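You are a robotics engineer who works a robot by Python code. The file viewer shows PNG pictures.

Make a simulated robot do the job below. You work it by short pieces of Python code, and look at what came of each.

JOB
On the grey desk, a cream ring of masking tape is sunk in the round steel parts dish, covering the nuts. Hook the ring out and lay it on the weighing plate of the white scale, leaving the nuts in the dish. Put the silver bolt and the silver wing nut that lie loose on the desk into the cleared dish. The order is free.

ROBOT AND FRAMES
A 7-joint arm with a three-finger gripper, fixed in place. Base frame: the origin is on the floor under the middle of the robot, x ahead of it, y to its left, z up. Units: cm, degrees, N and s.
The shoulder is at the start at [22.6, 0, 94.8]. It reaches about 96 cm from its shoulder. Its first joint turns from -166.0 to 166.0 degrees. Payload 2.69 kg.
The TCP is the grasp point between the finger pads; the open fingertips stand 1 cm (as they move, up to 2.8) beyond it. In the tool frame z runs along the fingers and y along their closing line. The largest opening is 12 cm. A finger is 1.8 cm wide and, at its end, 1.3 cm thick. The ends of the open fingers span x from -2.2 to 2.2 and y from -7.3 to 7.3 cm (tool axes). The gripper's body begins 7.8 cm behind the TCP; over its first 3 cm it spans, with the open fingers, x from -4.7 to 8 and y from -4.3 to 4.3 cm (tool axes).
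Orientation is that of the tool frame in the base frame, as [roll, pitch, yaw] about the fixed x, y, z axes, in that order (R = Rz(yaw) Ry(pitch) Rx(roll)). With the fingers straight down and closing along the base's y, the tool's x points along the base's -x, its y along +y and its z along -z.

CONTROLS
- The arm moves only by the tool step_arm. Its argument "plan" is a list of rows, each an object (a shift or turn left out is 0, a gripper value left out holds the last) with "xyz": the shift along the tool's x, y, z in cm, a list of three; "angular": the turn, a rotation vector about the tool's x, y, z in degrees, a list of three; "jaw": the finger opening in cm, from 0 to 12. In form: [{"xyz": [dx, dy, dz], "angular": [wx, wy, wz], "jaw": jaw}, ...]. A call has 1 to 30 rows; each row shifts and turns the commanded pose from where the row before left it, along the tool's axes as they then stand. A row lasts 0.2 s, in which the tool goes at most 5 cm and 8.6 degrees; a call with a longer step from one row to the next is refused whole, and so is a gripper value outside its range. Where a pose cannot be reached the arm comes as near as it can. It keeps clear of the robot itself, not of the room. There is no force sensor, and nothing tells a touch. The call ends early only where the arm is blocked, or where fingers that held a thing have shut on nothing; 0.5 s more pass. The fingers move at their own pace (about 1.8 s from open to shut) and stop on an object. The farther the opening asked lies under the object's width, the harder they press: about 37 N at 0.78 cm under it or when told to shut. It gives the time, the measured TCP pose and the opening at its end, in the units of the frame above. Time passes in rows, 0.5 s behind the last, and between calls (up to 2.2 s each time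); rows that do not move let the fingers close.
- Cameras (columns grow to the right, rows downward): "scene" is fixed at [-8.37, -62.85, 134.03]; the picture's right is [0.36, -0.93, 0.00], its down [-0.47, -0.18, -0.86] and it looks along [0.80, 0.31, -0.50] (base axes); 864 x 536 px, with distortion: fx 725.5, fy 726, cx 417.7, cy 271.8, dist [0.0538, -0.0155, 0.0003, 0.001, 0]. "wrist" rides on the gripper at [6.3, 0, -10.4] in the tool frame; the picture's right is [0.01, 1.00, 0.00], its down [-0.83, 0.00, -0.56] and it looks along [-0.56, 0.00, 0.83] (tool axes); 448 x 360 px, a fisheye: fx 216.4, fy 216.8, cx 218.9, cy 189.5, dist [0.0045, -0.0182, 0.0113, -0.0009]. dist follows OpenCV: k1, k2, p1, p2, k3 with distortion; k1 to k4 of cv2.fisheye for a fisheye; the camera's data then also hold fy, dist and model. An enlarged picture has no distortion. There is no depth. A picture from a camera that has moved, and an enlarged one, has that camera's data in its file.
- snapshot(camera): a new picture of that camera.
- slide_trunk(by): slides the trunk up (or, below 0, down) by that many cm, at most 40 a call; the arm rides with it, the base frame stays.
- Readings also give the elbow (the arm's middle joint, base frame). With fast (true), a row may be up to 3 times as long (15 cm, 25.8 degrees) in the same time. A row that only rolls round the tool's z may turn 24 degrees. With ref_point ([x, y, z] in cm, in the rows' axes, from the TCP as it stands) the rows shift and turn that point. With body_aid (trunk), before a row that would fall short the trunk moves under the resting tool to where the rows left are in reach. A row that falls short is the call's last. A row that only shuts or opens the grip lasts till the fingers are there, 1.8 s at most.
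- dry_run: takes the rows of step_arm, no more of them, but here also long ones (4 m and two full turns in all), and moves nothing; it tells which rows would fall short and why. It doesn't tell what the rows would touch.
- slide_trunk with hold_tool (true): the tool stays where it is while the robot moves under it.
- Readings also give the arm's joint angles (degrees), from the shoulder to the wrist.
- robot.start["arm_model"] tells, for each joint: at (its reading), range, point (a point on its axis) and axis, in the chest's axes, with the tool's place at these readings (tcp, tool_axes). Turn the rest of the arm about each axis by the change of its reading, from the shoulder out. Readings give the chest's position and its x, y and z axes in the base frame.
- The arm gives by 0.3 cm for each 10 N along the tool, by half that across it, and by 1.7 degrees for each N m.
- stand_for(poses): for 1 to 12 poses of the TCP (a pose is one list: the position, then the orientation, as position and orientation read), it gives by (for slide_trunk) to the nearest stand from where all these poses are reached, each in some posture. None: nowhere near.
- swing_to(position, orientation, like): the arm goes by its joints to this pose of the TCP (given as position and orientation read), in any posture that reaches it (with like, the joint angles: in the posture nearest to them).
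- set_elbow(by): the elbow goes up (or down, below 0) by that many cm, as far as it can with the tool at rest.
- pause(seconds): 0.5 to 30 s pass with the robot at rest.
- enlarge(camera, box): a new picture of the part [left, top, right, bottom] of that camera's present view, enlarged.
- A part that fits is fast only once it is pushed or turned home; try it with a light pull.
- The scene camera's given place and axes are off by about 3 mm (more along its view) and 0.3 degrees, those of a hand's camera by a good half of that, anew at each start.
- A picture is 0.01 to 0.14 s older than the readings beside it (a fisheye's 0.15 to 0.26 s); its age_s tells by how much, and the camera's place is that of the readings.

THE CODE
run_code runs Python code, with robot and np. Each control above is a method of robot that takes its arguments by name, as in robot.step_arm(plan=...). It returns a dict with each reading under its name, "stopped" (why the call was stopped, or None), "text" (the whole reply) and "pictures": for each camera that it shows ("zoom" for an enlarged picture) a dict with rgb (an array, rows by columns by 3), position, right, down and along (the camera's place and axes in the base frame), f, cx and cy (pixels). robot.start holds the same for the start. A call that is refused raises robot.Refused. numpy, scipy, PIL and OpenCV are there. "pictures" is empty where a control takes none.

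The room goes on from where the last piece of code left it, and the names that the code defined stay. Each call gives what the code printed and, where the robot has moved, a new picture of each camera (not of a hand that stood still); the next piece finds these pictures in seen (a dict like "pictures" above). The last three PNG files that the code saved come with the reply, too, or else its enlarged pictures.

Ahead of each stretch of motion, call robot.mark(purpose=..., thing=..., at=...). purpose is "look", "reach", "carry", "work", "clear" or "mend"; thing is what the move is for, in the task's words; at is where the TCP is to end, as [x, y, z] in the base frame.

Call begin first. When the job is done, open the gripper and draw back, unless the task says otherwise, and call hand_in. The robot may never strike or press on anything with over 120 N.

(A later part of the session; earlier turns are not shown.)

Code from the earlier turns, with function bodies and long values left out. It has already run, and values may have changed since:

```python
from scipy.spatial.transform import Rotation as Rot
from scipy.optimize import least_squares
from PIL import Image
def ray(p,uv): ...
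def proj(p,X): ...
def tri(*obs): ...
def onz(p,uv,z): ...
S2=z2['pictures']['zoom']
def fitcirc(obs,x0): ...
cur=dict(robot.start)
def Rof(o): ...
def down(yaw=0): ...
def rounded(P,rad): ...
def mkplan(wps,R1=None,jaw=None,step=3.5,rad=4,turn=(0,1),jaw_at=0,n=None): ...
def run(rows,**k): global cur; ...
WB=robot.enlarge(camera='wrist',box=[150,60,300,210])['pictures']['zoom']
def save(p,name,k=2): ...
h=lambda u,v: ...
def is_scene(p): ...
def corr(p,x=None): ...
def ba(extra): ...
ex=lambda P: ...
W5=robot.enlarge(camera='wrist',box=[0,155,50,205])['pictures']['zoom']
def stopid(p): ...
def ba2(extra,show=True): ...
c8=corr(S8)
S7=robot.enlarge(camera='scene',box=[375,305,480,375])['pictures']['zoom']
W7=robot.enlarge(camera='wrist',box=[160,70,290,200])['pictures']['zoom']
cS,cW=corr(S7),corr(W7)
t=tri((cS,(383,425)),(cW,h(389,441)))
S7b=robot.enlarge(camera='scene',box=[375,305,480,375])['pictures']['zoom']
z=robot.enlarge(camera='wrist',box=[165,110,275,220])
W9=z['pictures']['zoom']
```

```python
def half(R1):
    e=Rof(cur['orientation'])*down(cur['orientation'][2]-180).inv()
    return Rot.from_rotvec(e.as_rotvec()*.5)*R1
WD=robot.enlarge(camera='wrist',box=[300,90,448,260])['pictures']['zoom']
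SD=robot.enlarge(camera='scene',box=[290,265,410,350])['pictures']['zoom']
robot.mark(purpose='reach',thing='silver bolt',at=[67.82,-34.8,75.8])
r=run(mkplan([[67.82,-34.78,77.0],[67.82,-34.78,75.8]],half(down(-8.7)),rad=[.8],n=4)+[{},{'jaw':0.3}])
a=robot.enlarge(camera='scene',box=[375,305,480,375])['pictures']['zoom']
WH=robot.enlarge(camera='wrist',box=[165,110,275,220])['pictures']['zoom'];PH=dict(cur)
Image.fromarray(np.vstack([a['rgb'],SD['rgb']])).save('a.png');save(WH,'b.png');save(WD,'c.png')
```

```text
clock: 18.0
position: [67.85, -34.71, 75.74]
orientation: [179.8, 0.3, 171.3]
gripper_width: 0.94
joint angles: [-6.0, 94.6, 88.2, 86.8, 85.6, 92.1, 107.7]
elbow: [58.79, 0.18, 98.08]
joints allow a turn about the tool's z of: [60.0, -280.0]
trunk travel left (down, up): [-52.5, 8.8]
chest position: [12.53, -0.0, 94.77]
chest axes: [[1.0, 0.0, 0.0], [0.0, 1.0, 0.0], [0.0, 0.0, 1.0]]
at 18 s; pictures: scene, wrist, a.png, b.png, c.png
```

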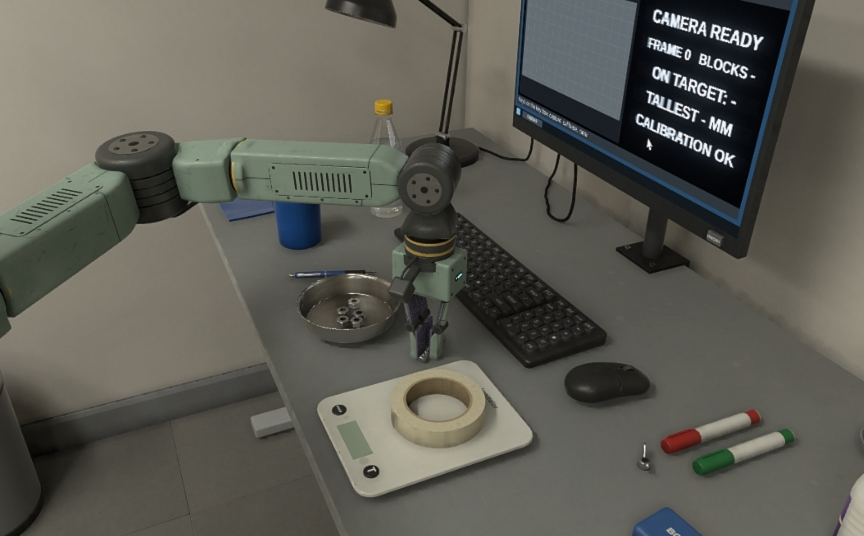

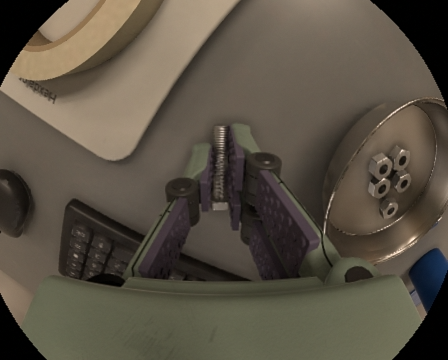

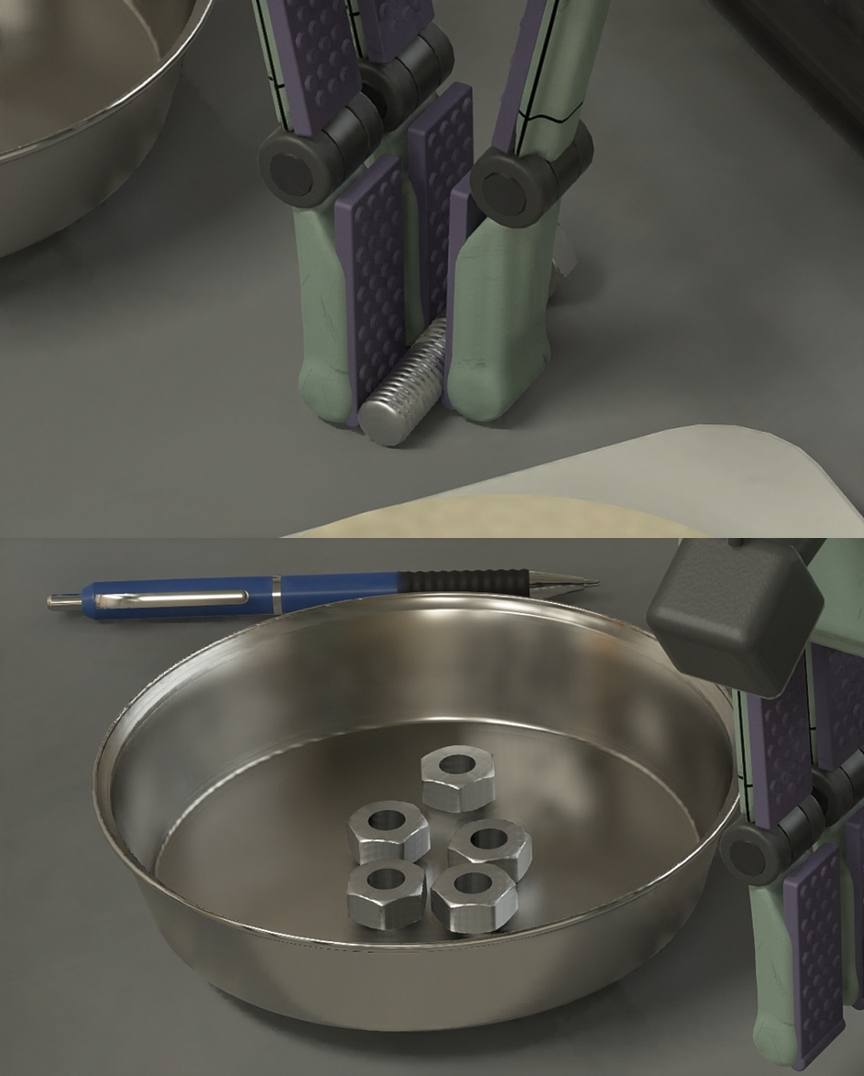

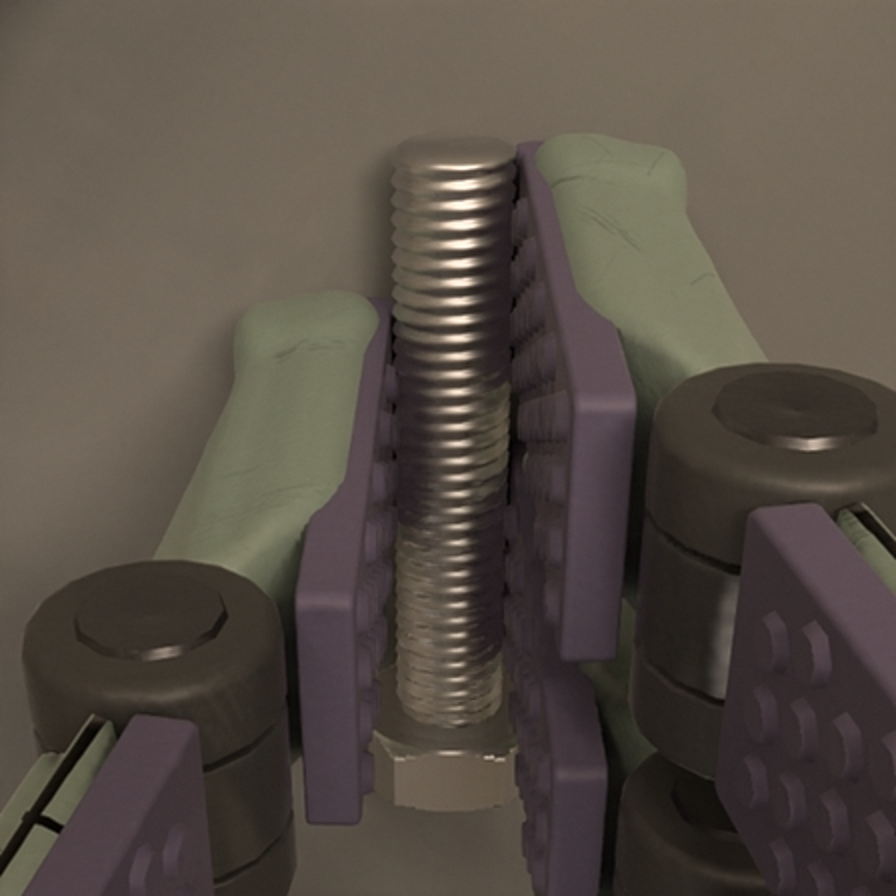

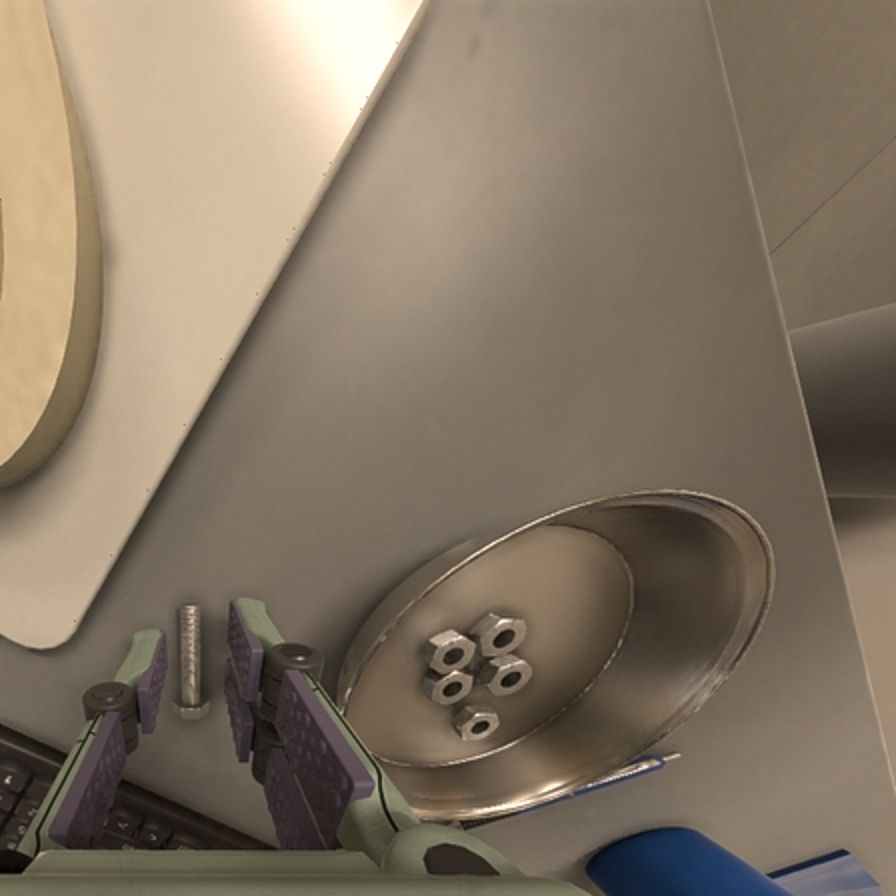

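```python
cSD,cWD=corr(SD),corr(WD);s=lambda u,v:(u,v-538)
fl=fitcirc([(cSD,[s(158,860),s(200,795),s(300,742),s(450,718),s(600,745),s(680,805)]),(cWD,[h(633,600),h(600,537),h(590,685),h(500,748),h(420,767)]),(corr(WB),[h(90,390),h(420,76),h(787,400),h(200,150),h(650,145)])],[70.8,-21.2,74.3,6.2]);print(fl)
nuts=[]
for a_,b_ in [((457,764),(480,725)),((383,819),(511,678)),((488,837),(452,689)),((385,878),(505,637)),((472,882),(454,656))]:
    t=tri((cSD,s(*a_)),(cWD,h(*b_)));print(t);nuts.append(t[0])
nuts=np.array(nuts)
print('nut height', nuts[3][2]-least_squares(lambda z:proj(cSD,[*onz(cSD,s(386,903),75.05)[:2],z[0]])[0][1]-(932-538),[74]).x)
def rect(x0,x1,y0,y1): return [(x,y) for x in np.linspace(x0,x1,9) for y in np.linspace(y0,y1,5)]
def search(F,yaws,obst,Rw=6.3):
    out=[]
    G=np.array([(x,y) for x in np.arange(-5,5,.1) for y in np.arange(-5,5,.1) if 2<np.hypot(x,y)<5])+fl[0][:2]
    for yaw in yaws:
        c,s_=np.cos(np.radians(yaw)),np.sin(np.radians(yaw));Q=G[:,None]+(F@np.array([[c,s_],[-s_,c]]))[None]
        cw=Rw-np.linalg.norm(Q-fl[0][:2],axis=2).max(1)
        cn=np.min([np.linalg.norm(Q-o[:2],axis=2).min(1)-o[2] for o in obst],0)
        m=np.minimum(cw,cn)
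        for side in (1,-1):
            mm=np.where(((G-fl[0][:2])@[-s_,c])*side>0,m,-9);i=mm.argmax();print(yaw,side,G[i].round(2),round(mm[i],2))
w=1.6
F=np.array(rect(-2.1,2.1,w/2,w/2+1.25)+rect(-.85,.85,-w/2-1.25,-w/2)+rect(-2.3,2.8,-.5,.5)+rect(2.7,3.4,-.95,.95))
search(F,range(-60,61,15),[(n[0],n[1],.92) for n in nuts])
```

```text
(array([ 70.6 , -21.24,  74.38,   6.34]), array([-0.04,  0.01, -0.05, -0.08, -0.1 , -0.12,  0.01, -0.08,  0.07,
        0.07,  0.19, -0.01, -0.05,  0.06,  0.17, -0.03]))
(array([ 73.4 , -20.69,  75.27]), [0.02, 0.02])
(array([ 70.8 , -20.02,  75.15]), [0.01, 0.01])
(array([ 71.04, -22.59,  75.11]), [0.02, 0.02])
(array([ 68.51, -21.19,  75.25]), [0.03, 0.03])
(array([ 69.19, -23.04,  75.15]), [0.03, 0.03])
nut height [1.00496593]
-60 1 [ 73.6  -18.74] -0.27
-60 -1 [ 66.6  -23.54] -0.44
-45 1 [ 73.2  -18.34] -0.08
-45 -1 [ 67.9  -19.24] -0.41
-30 1 [ 69.9  -17.94] -0.02
-30 -1 [ 66.3  -22.94] -0.49
-15 1 [ 69.4  -18.14] 0.06
-15 -1 [ 69.3  -25.64] -0.42
0 1 [ 69.   -18.24] -0.02
0 -1 [ 70.6  -25.74] -0.3
15 1 [ 68.6  -18.14] -0.13
15 -1 [ 71.8  -25.34] -0.12
30 1 [ 68.7  -17.84] -0.03
30 -1 [ 72.7  -24.94] -0.07
45 1 [ 68.2  -18.34] 0.0
45 -1 [ 73.2  -24.54] -0.07
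60 1 [ 68.   -18.84] 0.02
60 -1 [ 73.5  -24.14] -0.08
at 18 s; pictures: none, as the robot has not moved
```

```python
robot.mark(purpose='carry',thing='silver bolt',at=[69.3,-18.05,77.3])
r=run(mkplan([[67.85,-34.7,82.3],[69.3,-18.05,82.3],[69.3,-18.05,79.6]],half(down(-11)),rad=[3.5,2.5],step=3.2))
a=robot.enlarge(camera='scene',box=[290,265,410,350])['pictures']['zoom']
b=robot.enlarge(camera='wrist',box=[110,70,300,260])['pictures']['zoom']
save(a,'a.png',1);save(b,'b.png')
```

```text
clock: 21.1
position: [69.25, -18.14, 79.6]
orientation: [179.9, -0.4, 169.0]
gripper_width: 0.94
joint angles: [-30.2, 96.2, 82.4, 101.8, 82.0, 96.3, 118.6]
elbow: [55.24, 14.99, 98.96]
joints allow a turn about the tool's z of: [50.0, -300.0]
trunk travel left (down, up): [-52.5, 8.8]
chest position: [12.6, -0.05, 94.53]
chest axes: [[1.0, 0.0, 0.0], [0.0, 1.0, 0.0], [0.0, 0.0, 1.0]]
at 21 s; pictures: scene, wrist, a.png, b.png
```

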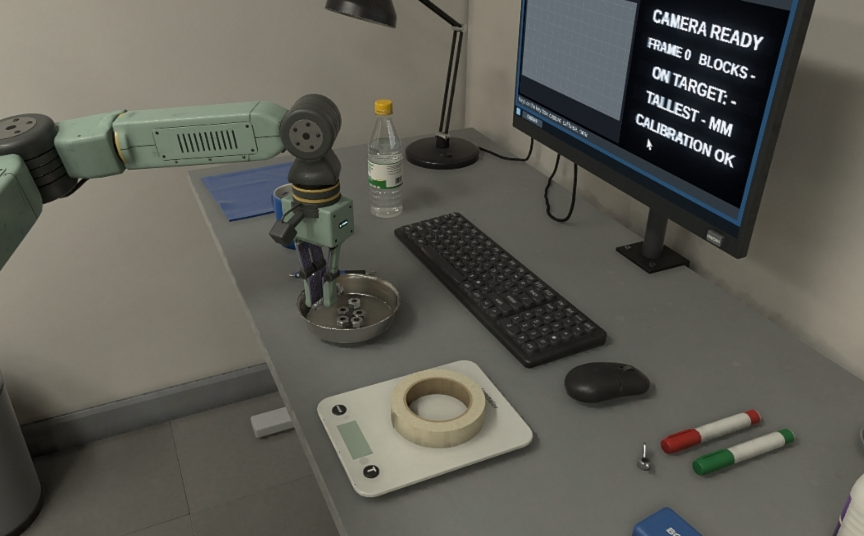

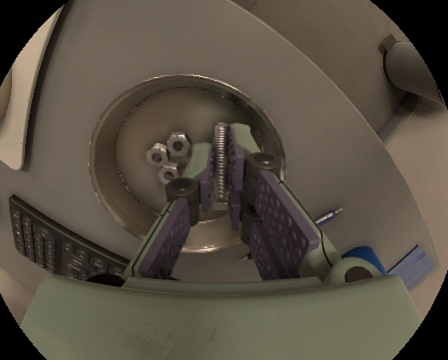

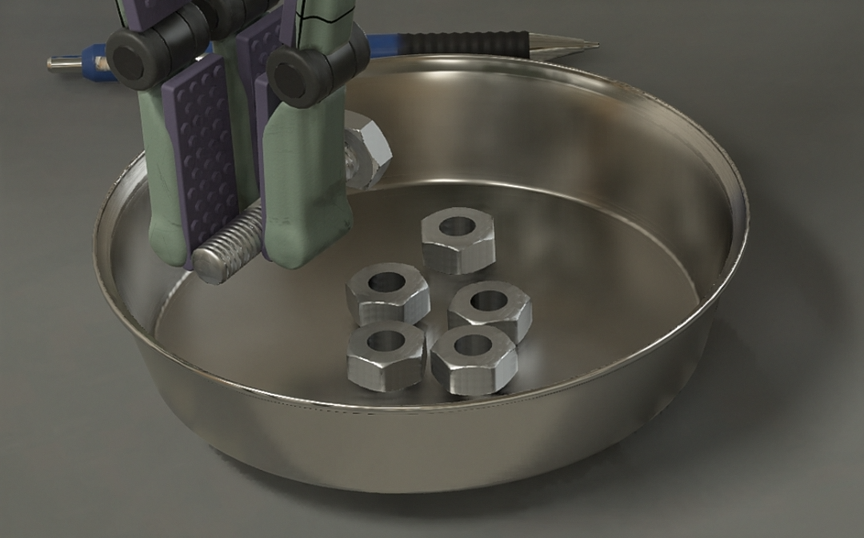

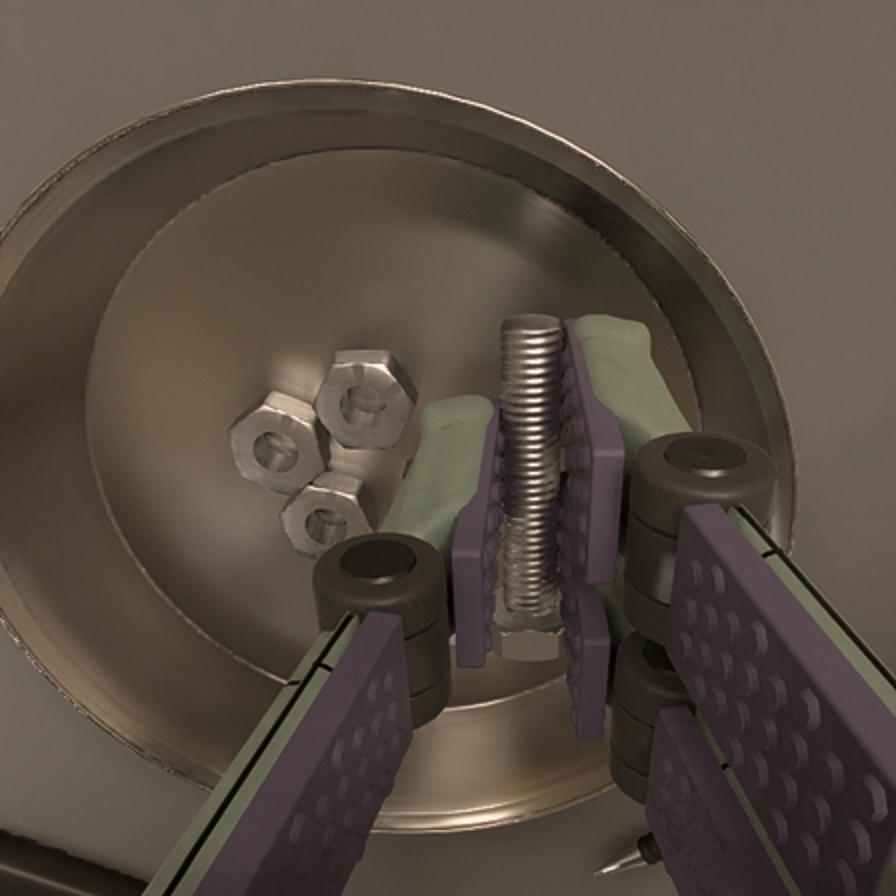

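```python
print(tri((corr(a),(386,341)),(corr(b),h(362,405))),tri((corr(a),(473,345)),(corr(b),h(275,452))))
print(fitcirc([(cSD,[s(158,860),s(200,795),s(300,742),s(450,718),s(600,745),s(680,805)]),(corr(b),[h(86,400),h(370,147),h(200,190),h(600,232),h(700,410),h(200,630),h(470,707)])],[70.8,-21.2,74.3,6.2]))
robot.mark(purpose='carry',thing='silver bolt',at=[69.27,-18.08,77.3])
r=run(mkplan([[69.27,-18.08,77.3]],half(down(-11)),n=4)+[{}])
robot.mark(purpose='clear',thing='silver bolt',at=[69.27,-18.08,82])
r=run([{'jaw':1.6}])
a=robot.enlarge(camera='scene',box=[290,265,410,350])['pictures']['zoom']
b=robot.enlarge(camera='wrist',box=[110,70,300,260])['pictures']['zoom']
S2b=robot.enlarge(camera='scene',box=[610,425,690,490])['pictures']['zoom']
save(a,'a.png',1);save(b,'b.png');save(S2b,'c.png',1)
```

```text
(array([ 68.45, -21.18,  75.17]), [0.08, 0.08]) (array([ 69.05, -23.12,  75.16]), [0.05, 0.05])
(array([ 70.58, -21.13,  74.24,   6.41]), array([-0.17, -0.03,  0.01,  0.05,  0.05, -0.02, -0.02,  0.01,  0.08,
        0.06,  0.04, -0.08,  0.01]))
clock: 22.1
position: [69.2, -18.0, 77.39]
orientation: [-179.7, 0.1, 168.9]
gripper_width: 0.94
joint angles: [-30.6, 94.6, 84.3, 102.9, 84.3, 94.3, 118.3]
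elbow: [55.46, 14.96, 97.75]
joints allow a turn about the tool's z of: [50.0, -300.0]
trunk travel left (down, up): [-52.5, 8.8]
chest position: [12.61, -0.05, 94.54]
chest axes: [[1.0, 0.0, -0.0001], [0.0, 1.0, 0.0001], [0.0001, -0.0001, 1.0]]
clock: 22.7
position: [69.23, -18.05, 77.36]
orientation: [-179.7, 0.2, 168.9]
gripper_width: 1.56
joint angles: [-30.6, 94.6, 84.3, 102.9, 84.3, 94.3, 118.3]
elbow: [55.22, 15.08, 97.52]
joints allow a turn about the tool's z of: [50.0, -300.0]
trunk travel left (down, up): [-52.5, 8.8]
chest position: [12.6, -0.05, 94.54]
chest axes: [[1.0, 0.0, 0.0], [0.0, 1.0, 0.0], [0.0, 0.0, 1.0]]
at 23 s; pictures: scene, wrist, a.png, b.png, c.png
```

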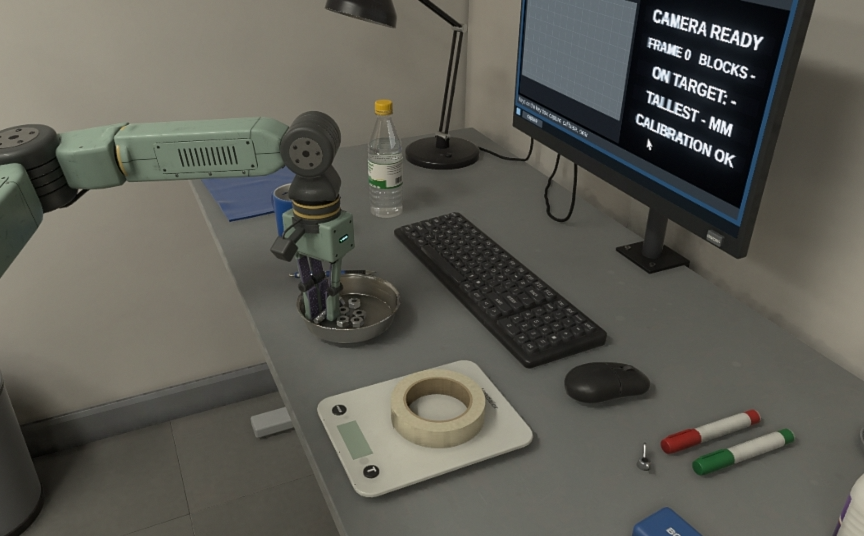

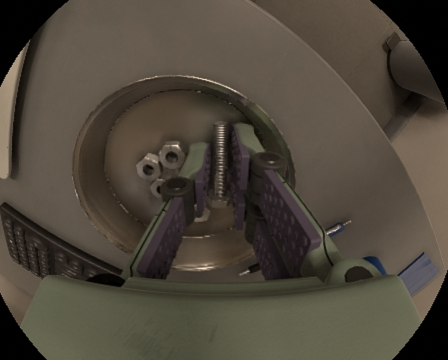

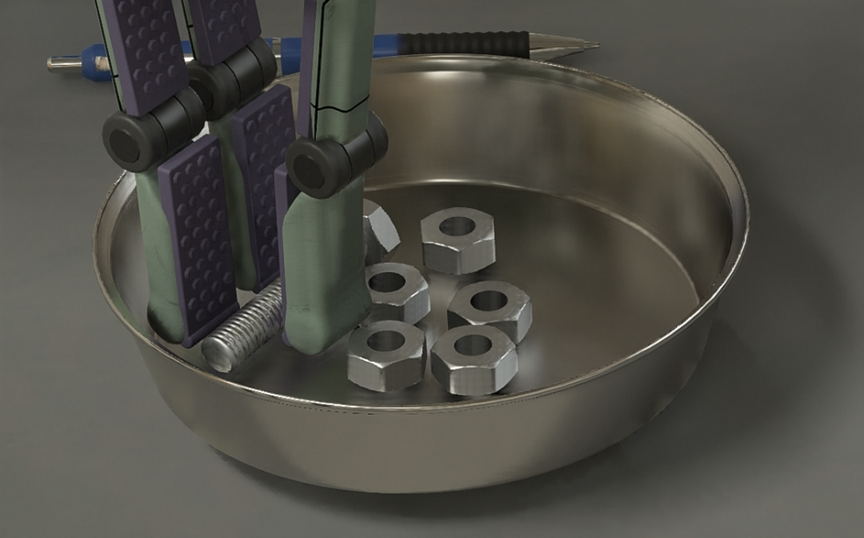

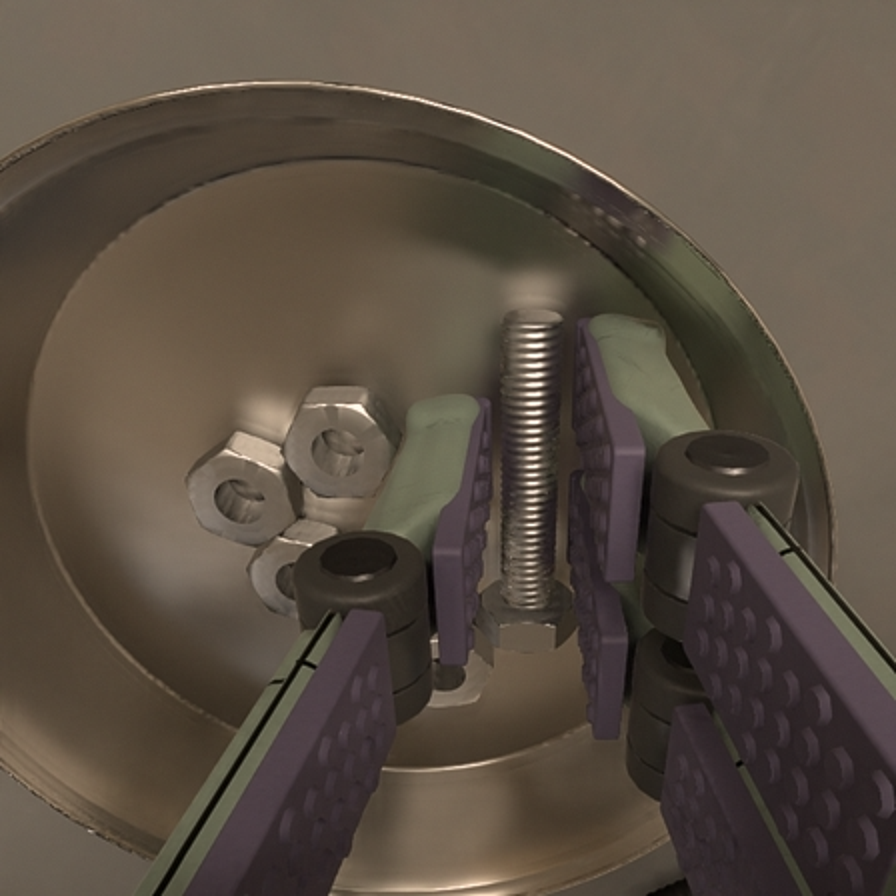

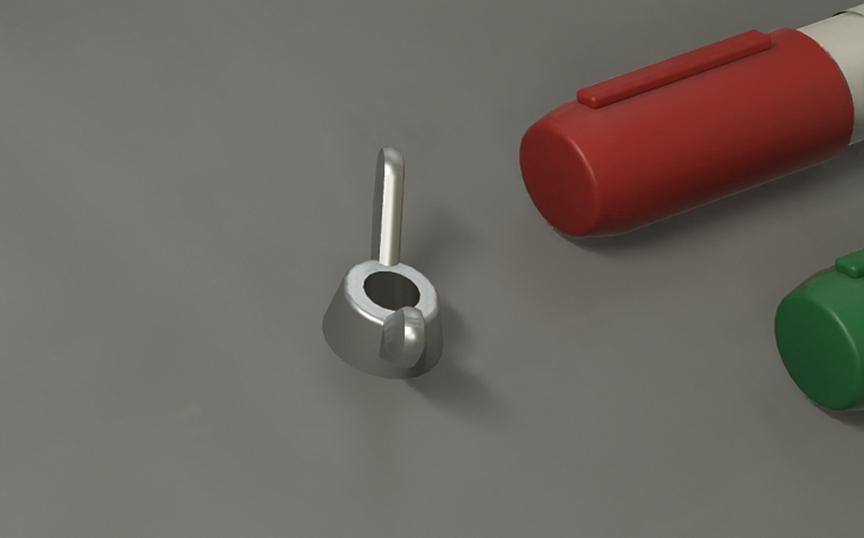

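```python
pl=mkplan([[69.23,-18.1,84],[57.0,-64.73,84],[57.0,-64.73,78.6]],half(down(10.5)),jaw=3.0,jaw_at=.15,rad=[3.5,4.5],turn=(.12,.85),step=4.6)
d=robot.dry_run(plan=pl);print(len(pl),d['text'])
if 'every row is in reach' in d['text']:
    robot.mark(purpose='reach',thing='silver wing nut',at=[57.0,-64.73,75.75])
    r=run(pl)
    SW=robot.enlarge(camera='scene',box=[595,410,705,485])['pictures']['zoom']
    WW=robot.enlarge(camera='wrist',box=[165,110,275,220])['pictures']['zoom']
    save(SW,'a.png',1);save(WW,'b.png')
```

```text
19 would fall short: row 16 (row 16: the arm is stretched; short by 2.5 cm and 0.0 degrees; no clear posture reaches the last pose from here; it does with the tool turned by [-29.0, -6.0, 0.0] degrees about the base axes; with body_aid the robot looks for a place from which the rows are in reach)
at 23 s; pictures: scene, wrist
```

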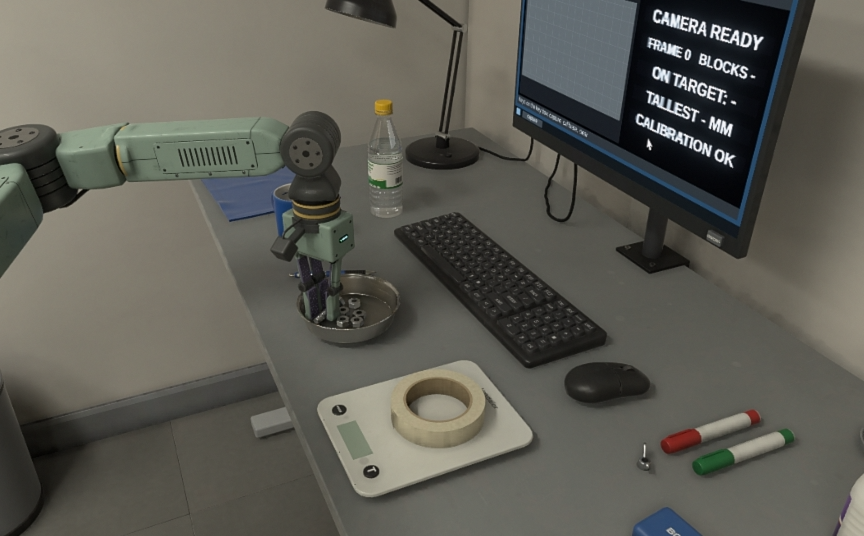

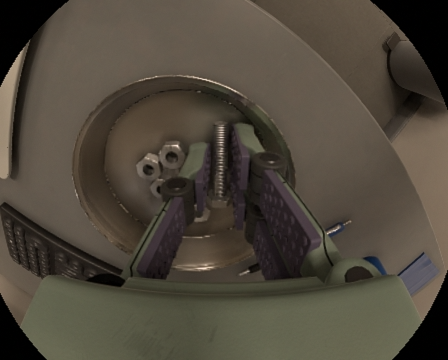

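```python
def lean(yaw,t): return Rot.from_euler('z',yaw,degrees=True)*Rot.from_euler('x',-t,degrees=True)*Rof([180,0,180])
for t in (4,5,6,7,8):
    R=lean(10.5,t);tcp=np.array([57.0,-64.73,73.05])-R.apply([0,0,2.75])
    pl=mkplan([[69.23,-18.1,83.5],tcp+[0,0,6.5],tcp],R,jaw=3.0,jaw_at=.15,rad=[3.5,4],turn=(.12,.8),step=4.6)
    print(t,tcp.round(2),len(pl),robot.dry_run(plan=pl)['text'])
```

```text
4 [ 56.97 -64.54  75.79] 19 every row is in reach
5 [ 56.96 -64.49  75.79] 19 every row is in reach
6 [ 56.95 -64.45  75.78] 19 every row is in reach
7 [ 56.94 -64.4   75.78] 19 every row is in reach
8 [ 56.93 -64.35  75.77] 19 every row is in reach
at 23 s; pictures: scene, wrist
```

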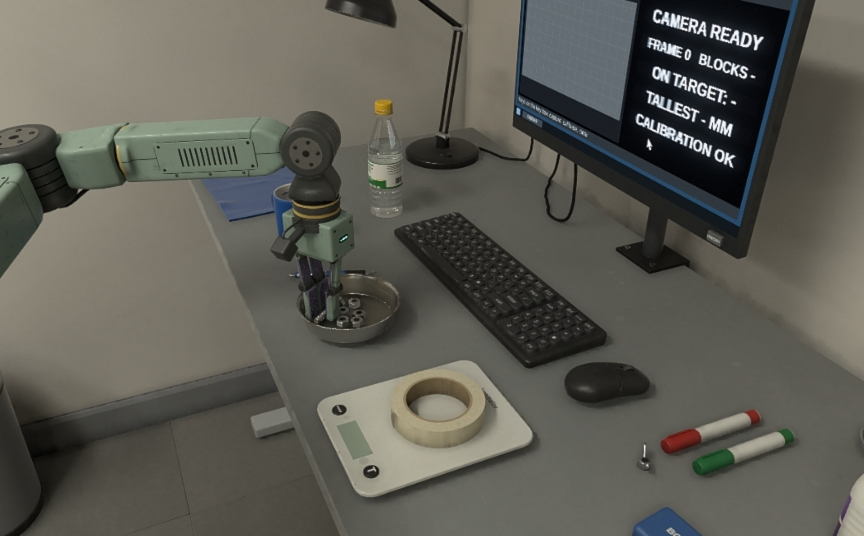

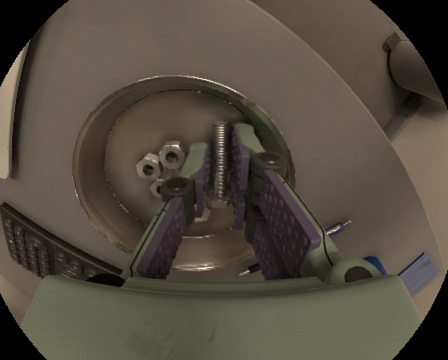

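```python
RW=lean(10.5,6);tcp=np.array([57.0,-64.73,73.05])-RW.apply([0,0,2.75]);hov=tcp-RW.apply([0,0,2.8])
robot.mark(purpose='reach',thing='silver wing nut',at=tcp.round(2).tolist())
r=run(mkplan([[69.23,-18.1,84],tcp-RW.apply([0,0,6.8]),hov],RW,jaw=3.0,jaw_at=.15,rad=[3.5,4],turn=(.12,.8),step=4.5))
SW=robot.enlarge(camera='scene',box=[595,410,705,485])['pictures']['zoom']
WW=robot.enlarge(camera='wrist',box=[165,110,275,220])['pictures']['zoom']
save(SW,'a.png',1);save(WW,'b.png')
```

```text
clock: 26.9
position: [57.0, -64.14, 78.28]
orientation: [-174.4, -0.2, -169.5]
gripper_width: 2.99
joint angles: [44.6, 96.5, 91.6, 32.9, 84.7, 89.0, 91.9]
elbow: [45.41, -27.61, 98.26]
joints allow a turn about the tool's z of: [80.0, -260.0]
trunk travel left (down, up): [-52.5, 8.8]
chest position: [12.6, -0.05, 94.54]
chest axes: [[1.0, 0.0, 0.0], [0.0, 1.0, 0.0], [0.0, 0.0, 1.0]]
at 27 s; pictures: scene, wrist, a.png, b.png
```

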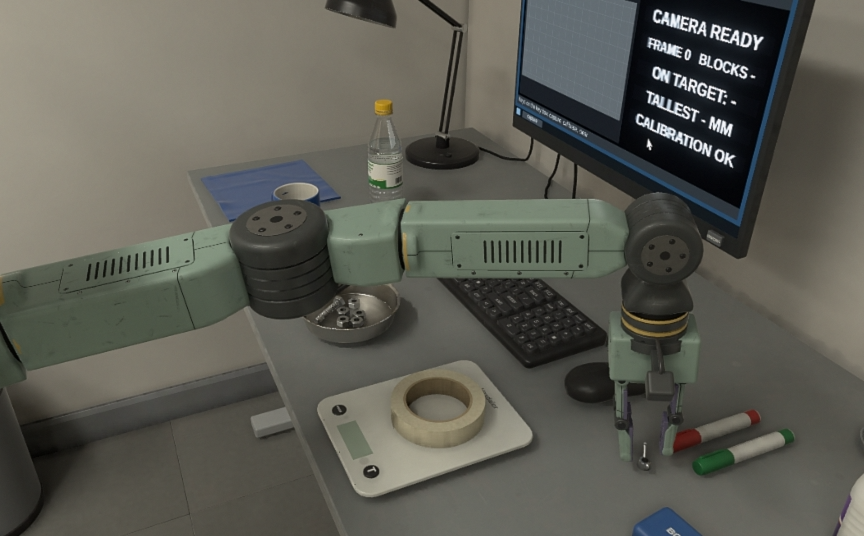

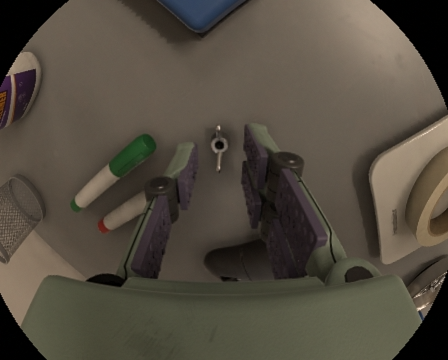

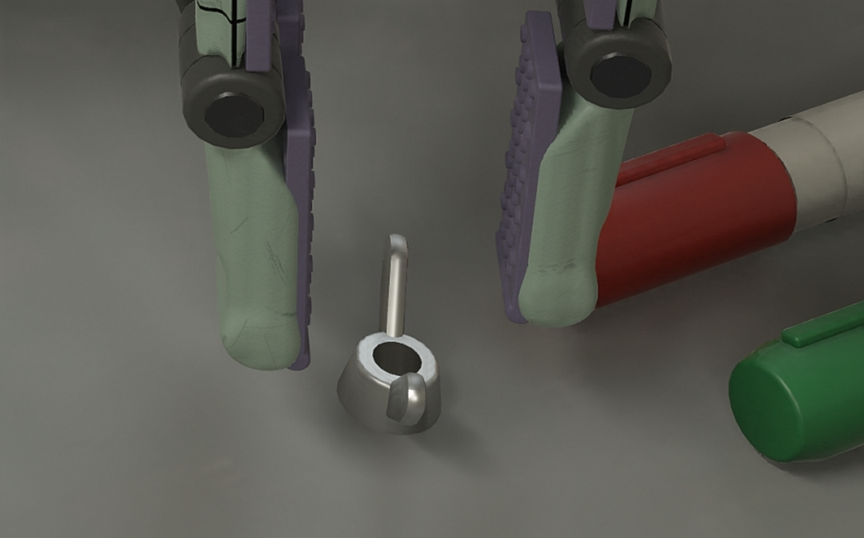

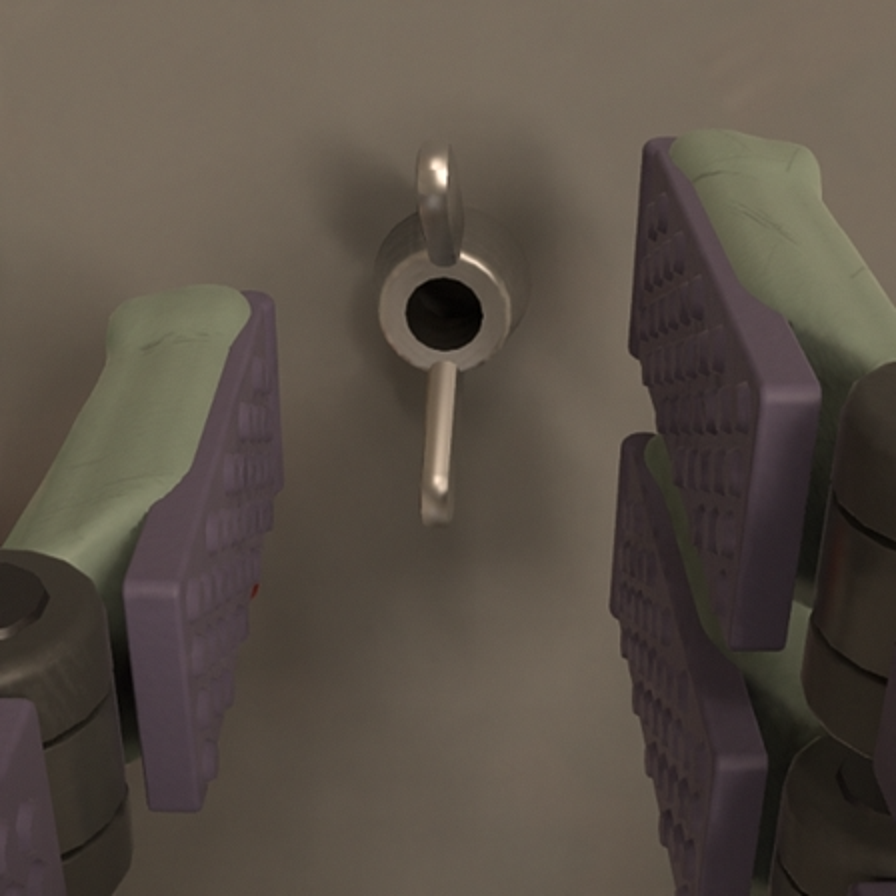

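```python
cS,cW=corr(SW),corr(WW);Rc=Rof(cur['orientation']);Pc=np.array(cur['position'])
for n,a_,b_ in [('hole',(397,359),(444,314)),('f2 tip',(303,366),(655,142)),('f1 tip',(514,320),(262,296)),('f2 top',(303,131),(770,390)),('f1 top',(543,68),(175,587))]:
    t=tri((cS,a_),(cW,h(*b_)));print(n,t,Rc.inv().apply(t[0]-Pc).round(2))
print(tri((cW,h(444,314)),(corr(W5),h(418,423))))
print('base',fitcirc([(corr(S2),[(322,325),(443,345),(385,377),(345,362)]),(cW,[h(529,283),h(376,275),h(505,225),h(400,222),h(470,208)])],[57,-64.7,72.8,.9]))
```

```text
hole (array([ 57.37, -64.7 ,  73.28]), [0.06, 0.06]) [-0.28 -0.13  5.04]
f2 tip (array([ 54.75, -63.28,  75.1 ]), [0.09, 0.09]) [2.04 1.56 3.05]
f1 tip (array([ 56.8 , -66.27,  75.16]), [0.05, 0.05]) [ 0.57 -1.74  3.31]
f2 top (array([ 54.71, -62.66,  79.76]), [0.09, 0.09]) [ 1.99  1.72 -1.65]
f1 top (array([ 56.6 , -65.89,  80.35]), [0.06, 0.06]) [ 0.72 -1.84 -1.9 ]
(array([ 57.12, -64.64,  73.57]), [0.12, 0.12])
base (array([ 57.29, -64.68,  72.53,   0.8 ]), array([-0.06,  0.08,  0.02, -0.01,  0.05, -0.05,  0.03, -0.04, -0.02]))
at 27 s; pictures: none, as the robot has not moved
```

```python
hole=onz(cW,h(444,314),73.62);print(hole)
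tcp=np.array([hole[0],hole[1]-.02,73.04])-Rc.apply([0,0,2.8]);print(tcp)
robot.mark(purpose='reach',thing='silver wing nut',at=tcp.round(2).tolist())
r=run(mkplan([tcp],n=4)+[{},{'jaw':0.75}])
PW=dict(cur)
a=robot.enlarge(camera='scene',box=[595,410,705,485])['pictures']['zoom']
b=robot.enlarge(camera='wrist',box=[165,110,275,220])['pictures']['zoom']
c=robot.enlarge(camera='scene',box=[290,265,410,350])['pictures']['zoom']
save(a,'a.png',1);save(b,'b.png');save(c,'c.png',1)
```

```text
[ 57.2289514  -64.63127472  73.62      ]
[ 57.18872309 -64.38084526  75.82661974]
clock: 29.1
position: [57.24, -64.37, 76.0]
orientation: [-174.5, -0.2, -169.5]
gripper_width: 1.24
joint angles: [44.9, 94.7, 92.2, 32.2, 85.3, 87.3, 92.3]
elbow: [45.47, -27.8, 97.53]
joints allow a turn about the tool's z of: [80.0, -260.0]
trunk travel left (down, up): [-52.5, 8.8]
chest position: [12.6, -0.05, 94.54]
chest axes: [[1.0, 0.0, 0.0], [0.0, 1.0, 0.0], [0.0, 0.0, 1.0]]
at 29 s; pictures: scene, wrist, a.png, b.png, c.png
```

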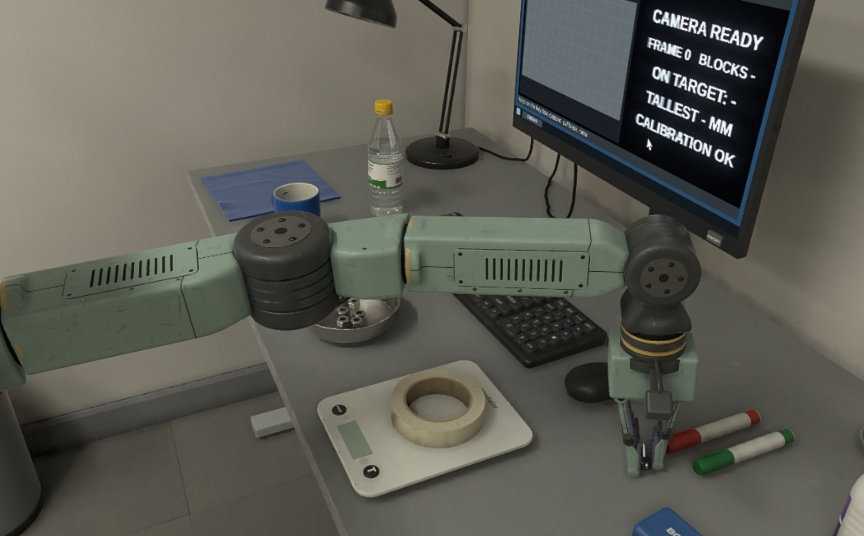

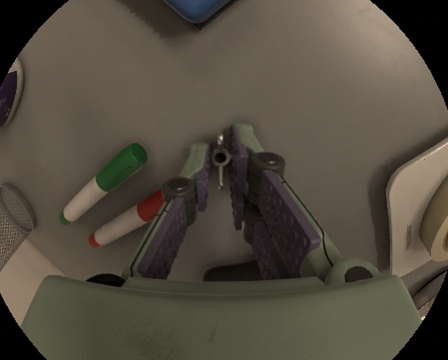

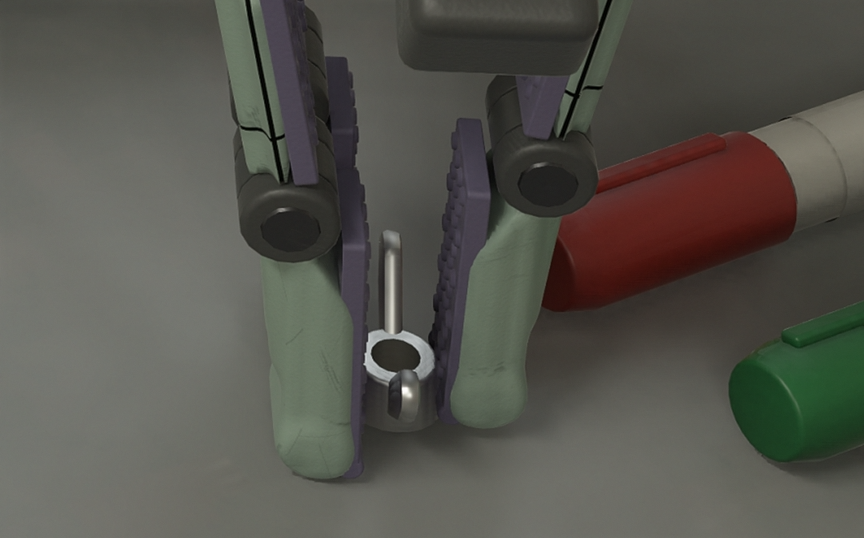

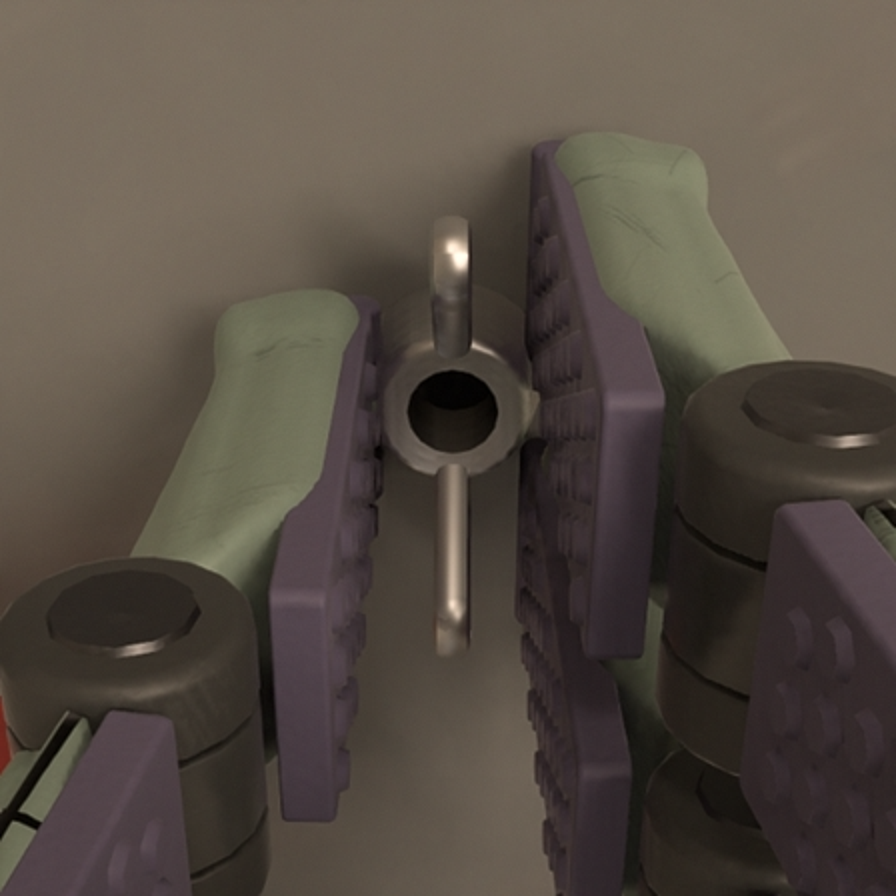

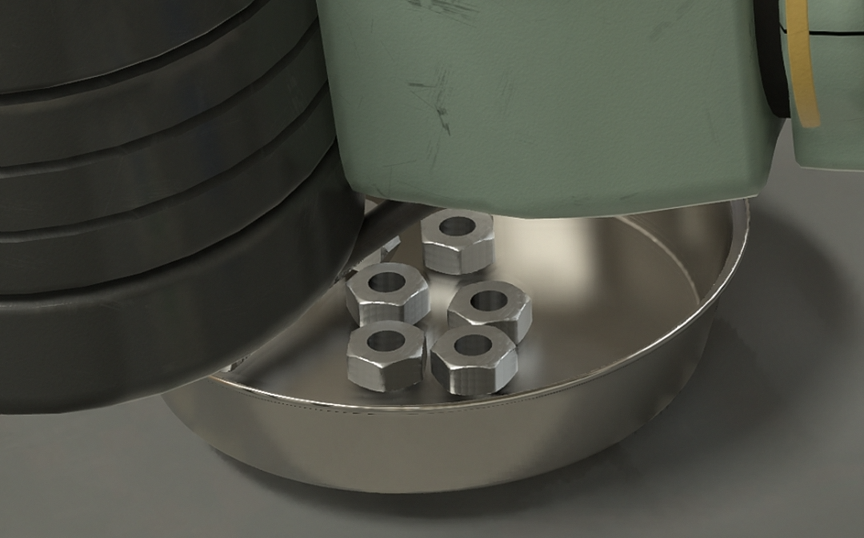

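```python
w=1.85
F=np.array(rect(-2.1,2.1,w/2,w/2+1.2)+rect(-.8,.8,-w/2-1.2,-w/2)+rect(-1.7,1.7,-.2,.2)+rect(-.7,.7,-.7,.7))
ob=[(n[0],n[1],.92) for n in nuts]+[(69.23+t*.98,-18.05-t*.19,.5) for t in np.linspace(-2.3,2.7,8)]+[(69.23+3.05*.98,-18.05-3.05*.19,1)]
search(F,range(-90,91,15),ob,Rw=6.5)
```

```text
-90 1 [ 72.2  -24.34] 0.03
-90 -1 [ 69.1  -25.64] -0.03
-75 1 [ 72.7  -24.14] 0.08
-75 -1 [ 71.6  -25.14] -0.01
-60 1 [ 72.7  -24.64] 0.01
-60 -1 [ 72.3  -24.94] 0.05
-45 1 [ 73.7  -24.24] -0.28
-45 -1 [ 73.   -24.64] 0.12
-30 1 [ 68.2  -18.84] -0.35
-30 -1 [ 73.5  -24.54] 0.19
-15 1 [ 66.6  -19.94] -0.23
-15 -1 [ 73.9  -24.24] 0.17
0 1 [ 66.7  -20.34] -0.26
0 -1 [ 74.2  -23.84] 0.04
15 1 [ 66.8  -20.74] -0.22
15 -1 [ 72.1  -25.34] -0.09
30 1 [ 66.8  -21.14] -0.26
30 -1 [ 72.8  -25.04] -0.07
45 1 [ 66.8  -21.54] -0.29
45 -1 [ 73.3  -24.54] -0.05
60 1 [ 67.7  -23.94] -0.26
60 -1 [ 73.5  -24.34] -0.01
75 1 [ 67.7  -19.24] -0.28
75 -1 [ 73.8  -24.04] -0.02
90 1 [ 67.2  -19.64] -0.17
90 -1 [ 74.1  -23.74] -0.02
at 29 s; pictures: none, as the robot has not moved
```

```python
pl=mkplan([np.array(cur['position'])+[0,.7,6.8],[73.75,-24.35,83],[73.75,-24.35,79.6]],down(-20),rad=[4,3],turn=(.12,.88),step=4.2)
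d=robot.dry_run(plan=pl);print(len(pl),d['text'])
if 'every row is in reach' in d['text']:
    robot.mark(purpose='carry',thing='silver wing nut',at=[73.75,-24.35,77.4])
    r=run(pl)
    a=robot.enlarge(camera='scene',box=[290,265,410,350])['pictures']['zoom']
    b=robot.enlarge(camera='wrist',box=[150,60,330,240])['pictures']['zoom']
    save(a,'a.png',1);save(b,'b.png')
```

```text
19 every row is in reach
clock: 33.2
position: [73.55, -24.28, 79.3]
orientation: [-179.8, 0.3, 160.2]
gripper_width: 1.24
joint angles: [-18.7, 96.4, 85.0, 87.5, 83.9, 94.9, 130.5]
elbow: [57.58, 7.95, 99.12]
joints allow a turn about the tool's z of: [40.0, -310.0]
trunk travel left (down, up): [-52.5, 8.8]
chest position: [12.63, 0.05, 94.95]
chest axes: [[1.0, 0.0, -0.0001], [0.0, 1.0, 0.0], [0.0001, 0.0, 1.0]]
at 33 s; pictures: scene, wrist, a.png, b.png
```

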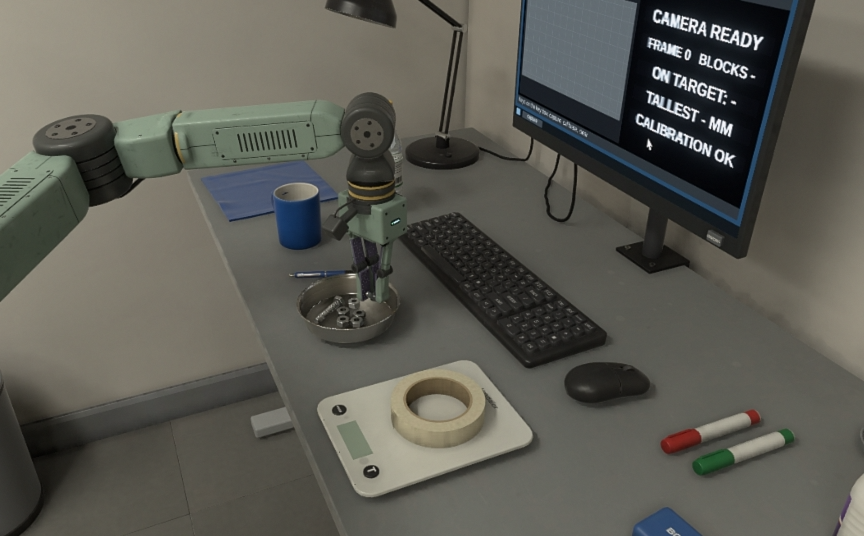

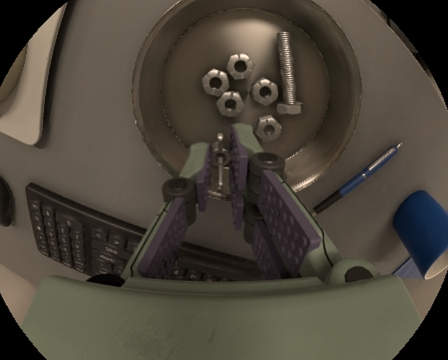

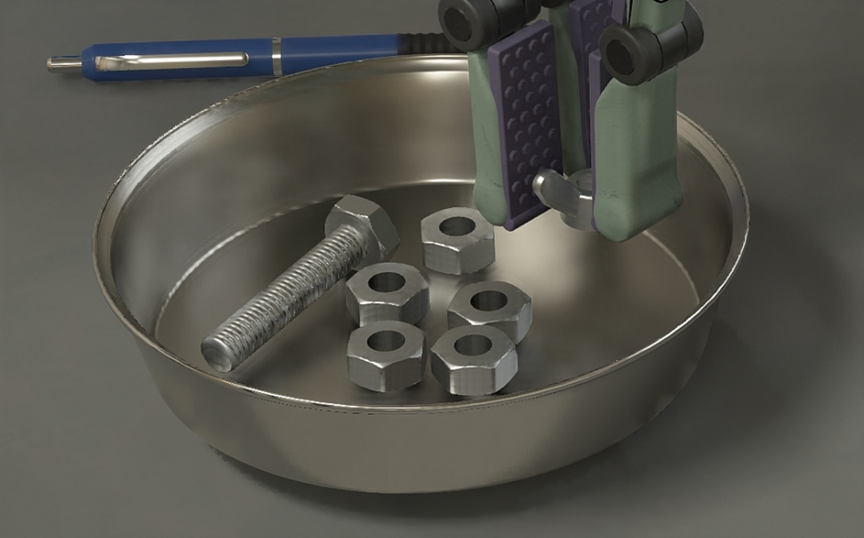

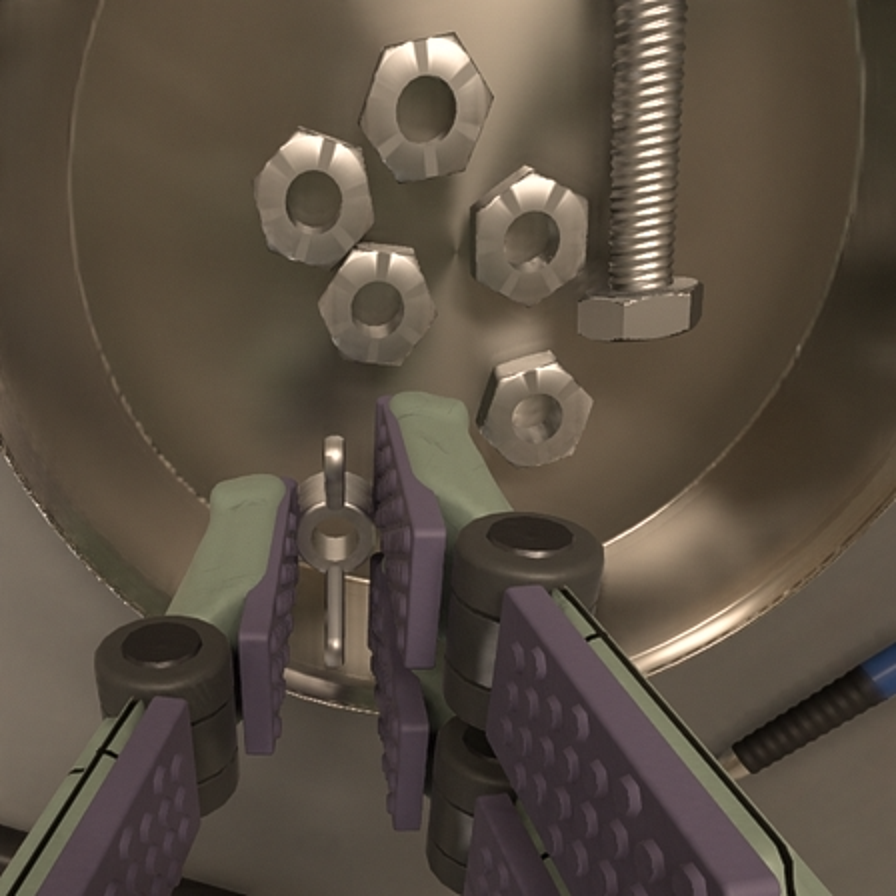

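```python
nc=onz(corr(b),h(378,308),75.15);na=onz(corr(b),h(537,418),75.15);print(nc,na)
off=((nc-nuts[2])+(na-nuts[0]))[:2]/2;print(off)
tg=[73.75+float(np.clip(off[0],-.15,.15)),-24.35+float(np.clip(off[1],-.15,.15)),77.38]
robot.mark(purpose='carry',thing='silver wing nut',at=tg)
r=run(mkplan([tg],half(down(-20)),n=4)+[{}])
robot.mark(purpose='clear',thing='silver wing nut',at=[66,-27,94])
r=run([{'jaw':1.9}])
a=robot.enlarge(camera='scene',box=[290,265,410,350])['pictures']['zoom']
b=robot.enlarge(camera='wrist',box=[150,60,330,240])['pictures']['zoom']
save(a,'a.png',1);save(b,'b.png')
```

```text
[ 70.78854553 -22.51957953  75.15      ] [ 73.40637808 -20.49319704  75.15      ]
[-0.12253819  0.13361172]
clock: 34.3
position: [73.66, -24.3, 77.42]
orientation: [-179.8, 0.3, 160.2]
gripper_width: 1.24
joint angles: [-18.8, 95.1, 86.4, 87.9, 85.2, 93.5, 130.5]
elbow: [57.54, 8.0, 98.21]
joints allow a turn about the tool's z of: [40.0, -310.0]
trunk travel left (down, up): [-52.5, 8.8]
chest position: [12.63, 0.05, 94.95]
chest axes: [[1.0, 0.0, -0.0001], [0.0, 1.0, 0.0], [0.0001, 0.0, 1.0]]
clock: 34.9
position: [73.66, -24.29, 77.44]
orientation: [-179.8, 0.3, 160.2]
gripper_width: 1.85
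joint angles: [-18.8, 95.1, 86.4, 87.9, 85.2, 93.5, 130.5]
elbow: [57.54, 8.0, 98.21]
joints allow a turn about the tool's z of: [40.0, -310.0]
trunk travel left (down, up): [-52.5, 8.8]
chest position: [12.62, 0.05, 94.95]
chest axes: [[1.0, 0.0, 0.0], [0.0, 1.0, 0.0], [0.0, 0.0, 1.0]]
at 35 s; pictures: scene, wrist, a.png, b.png
```

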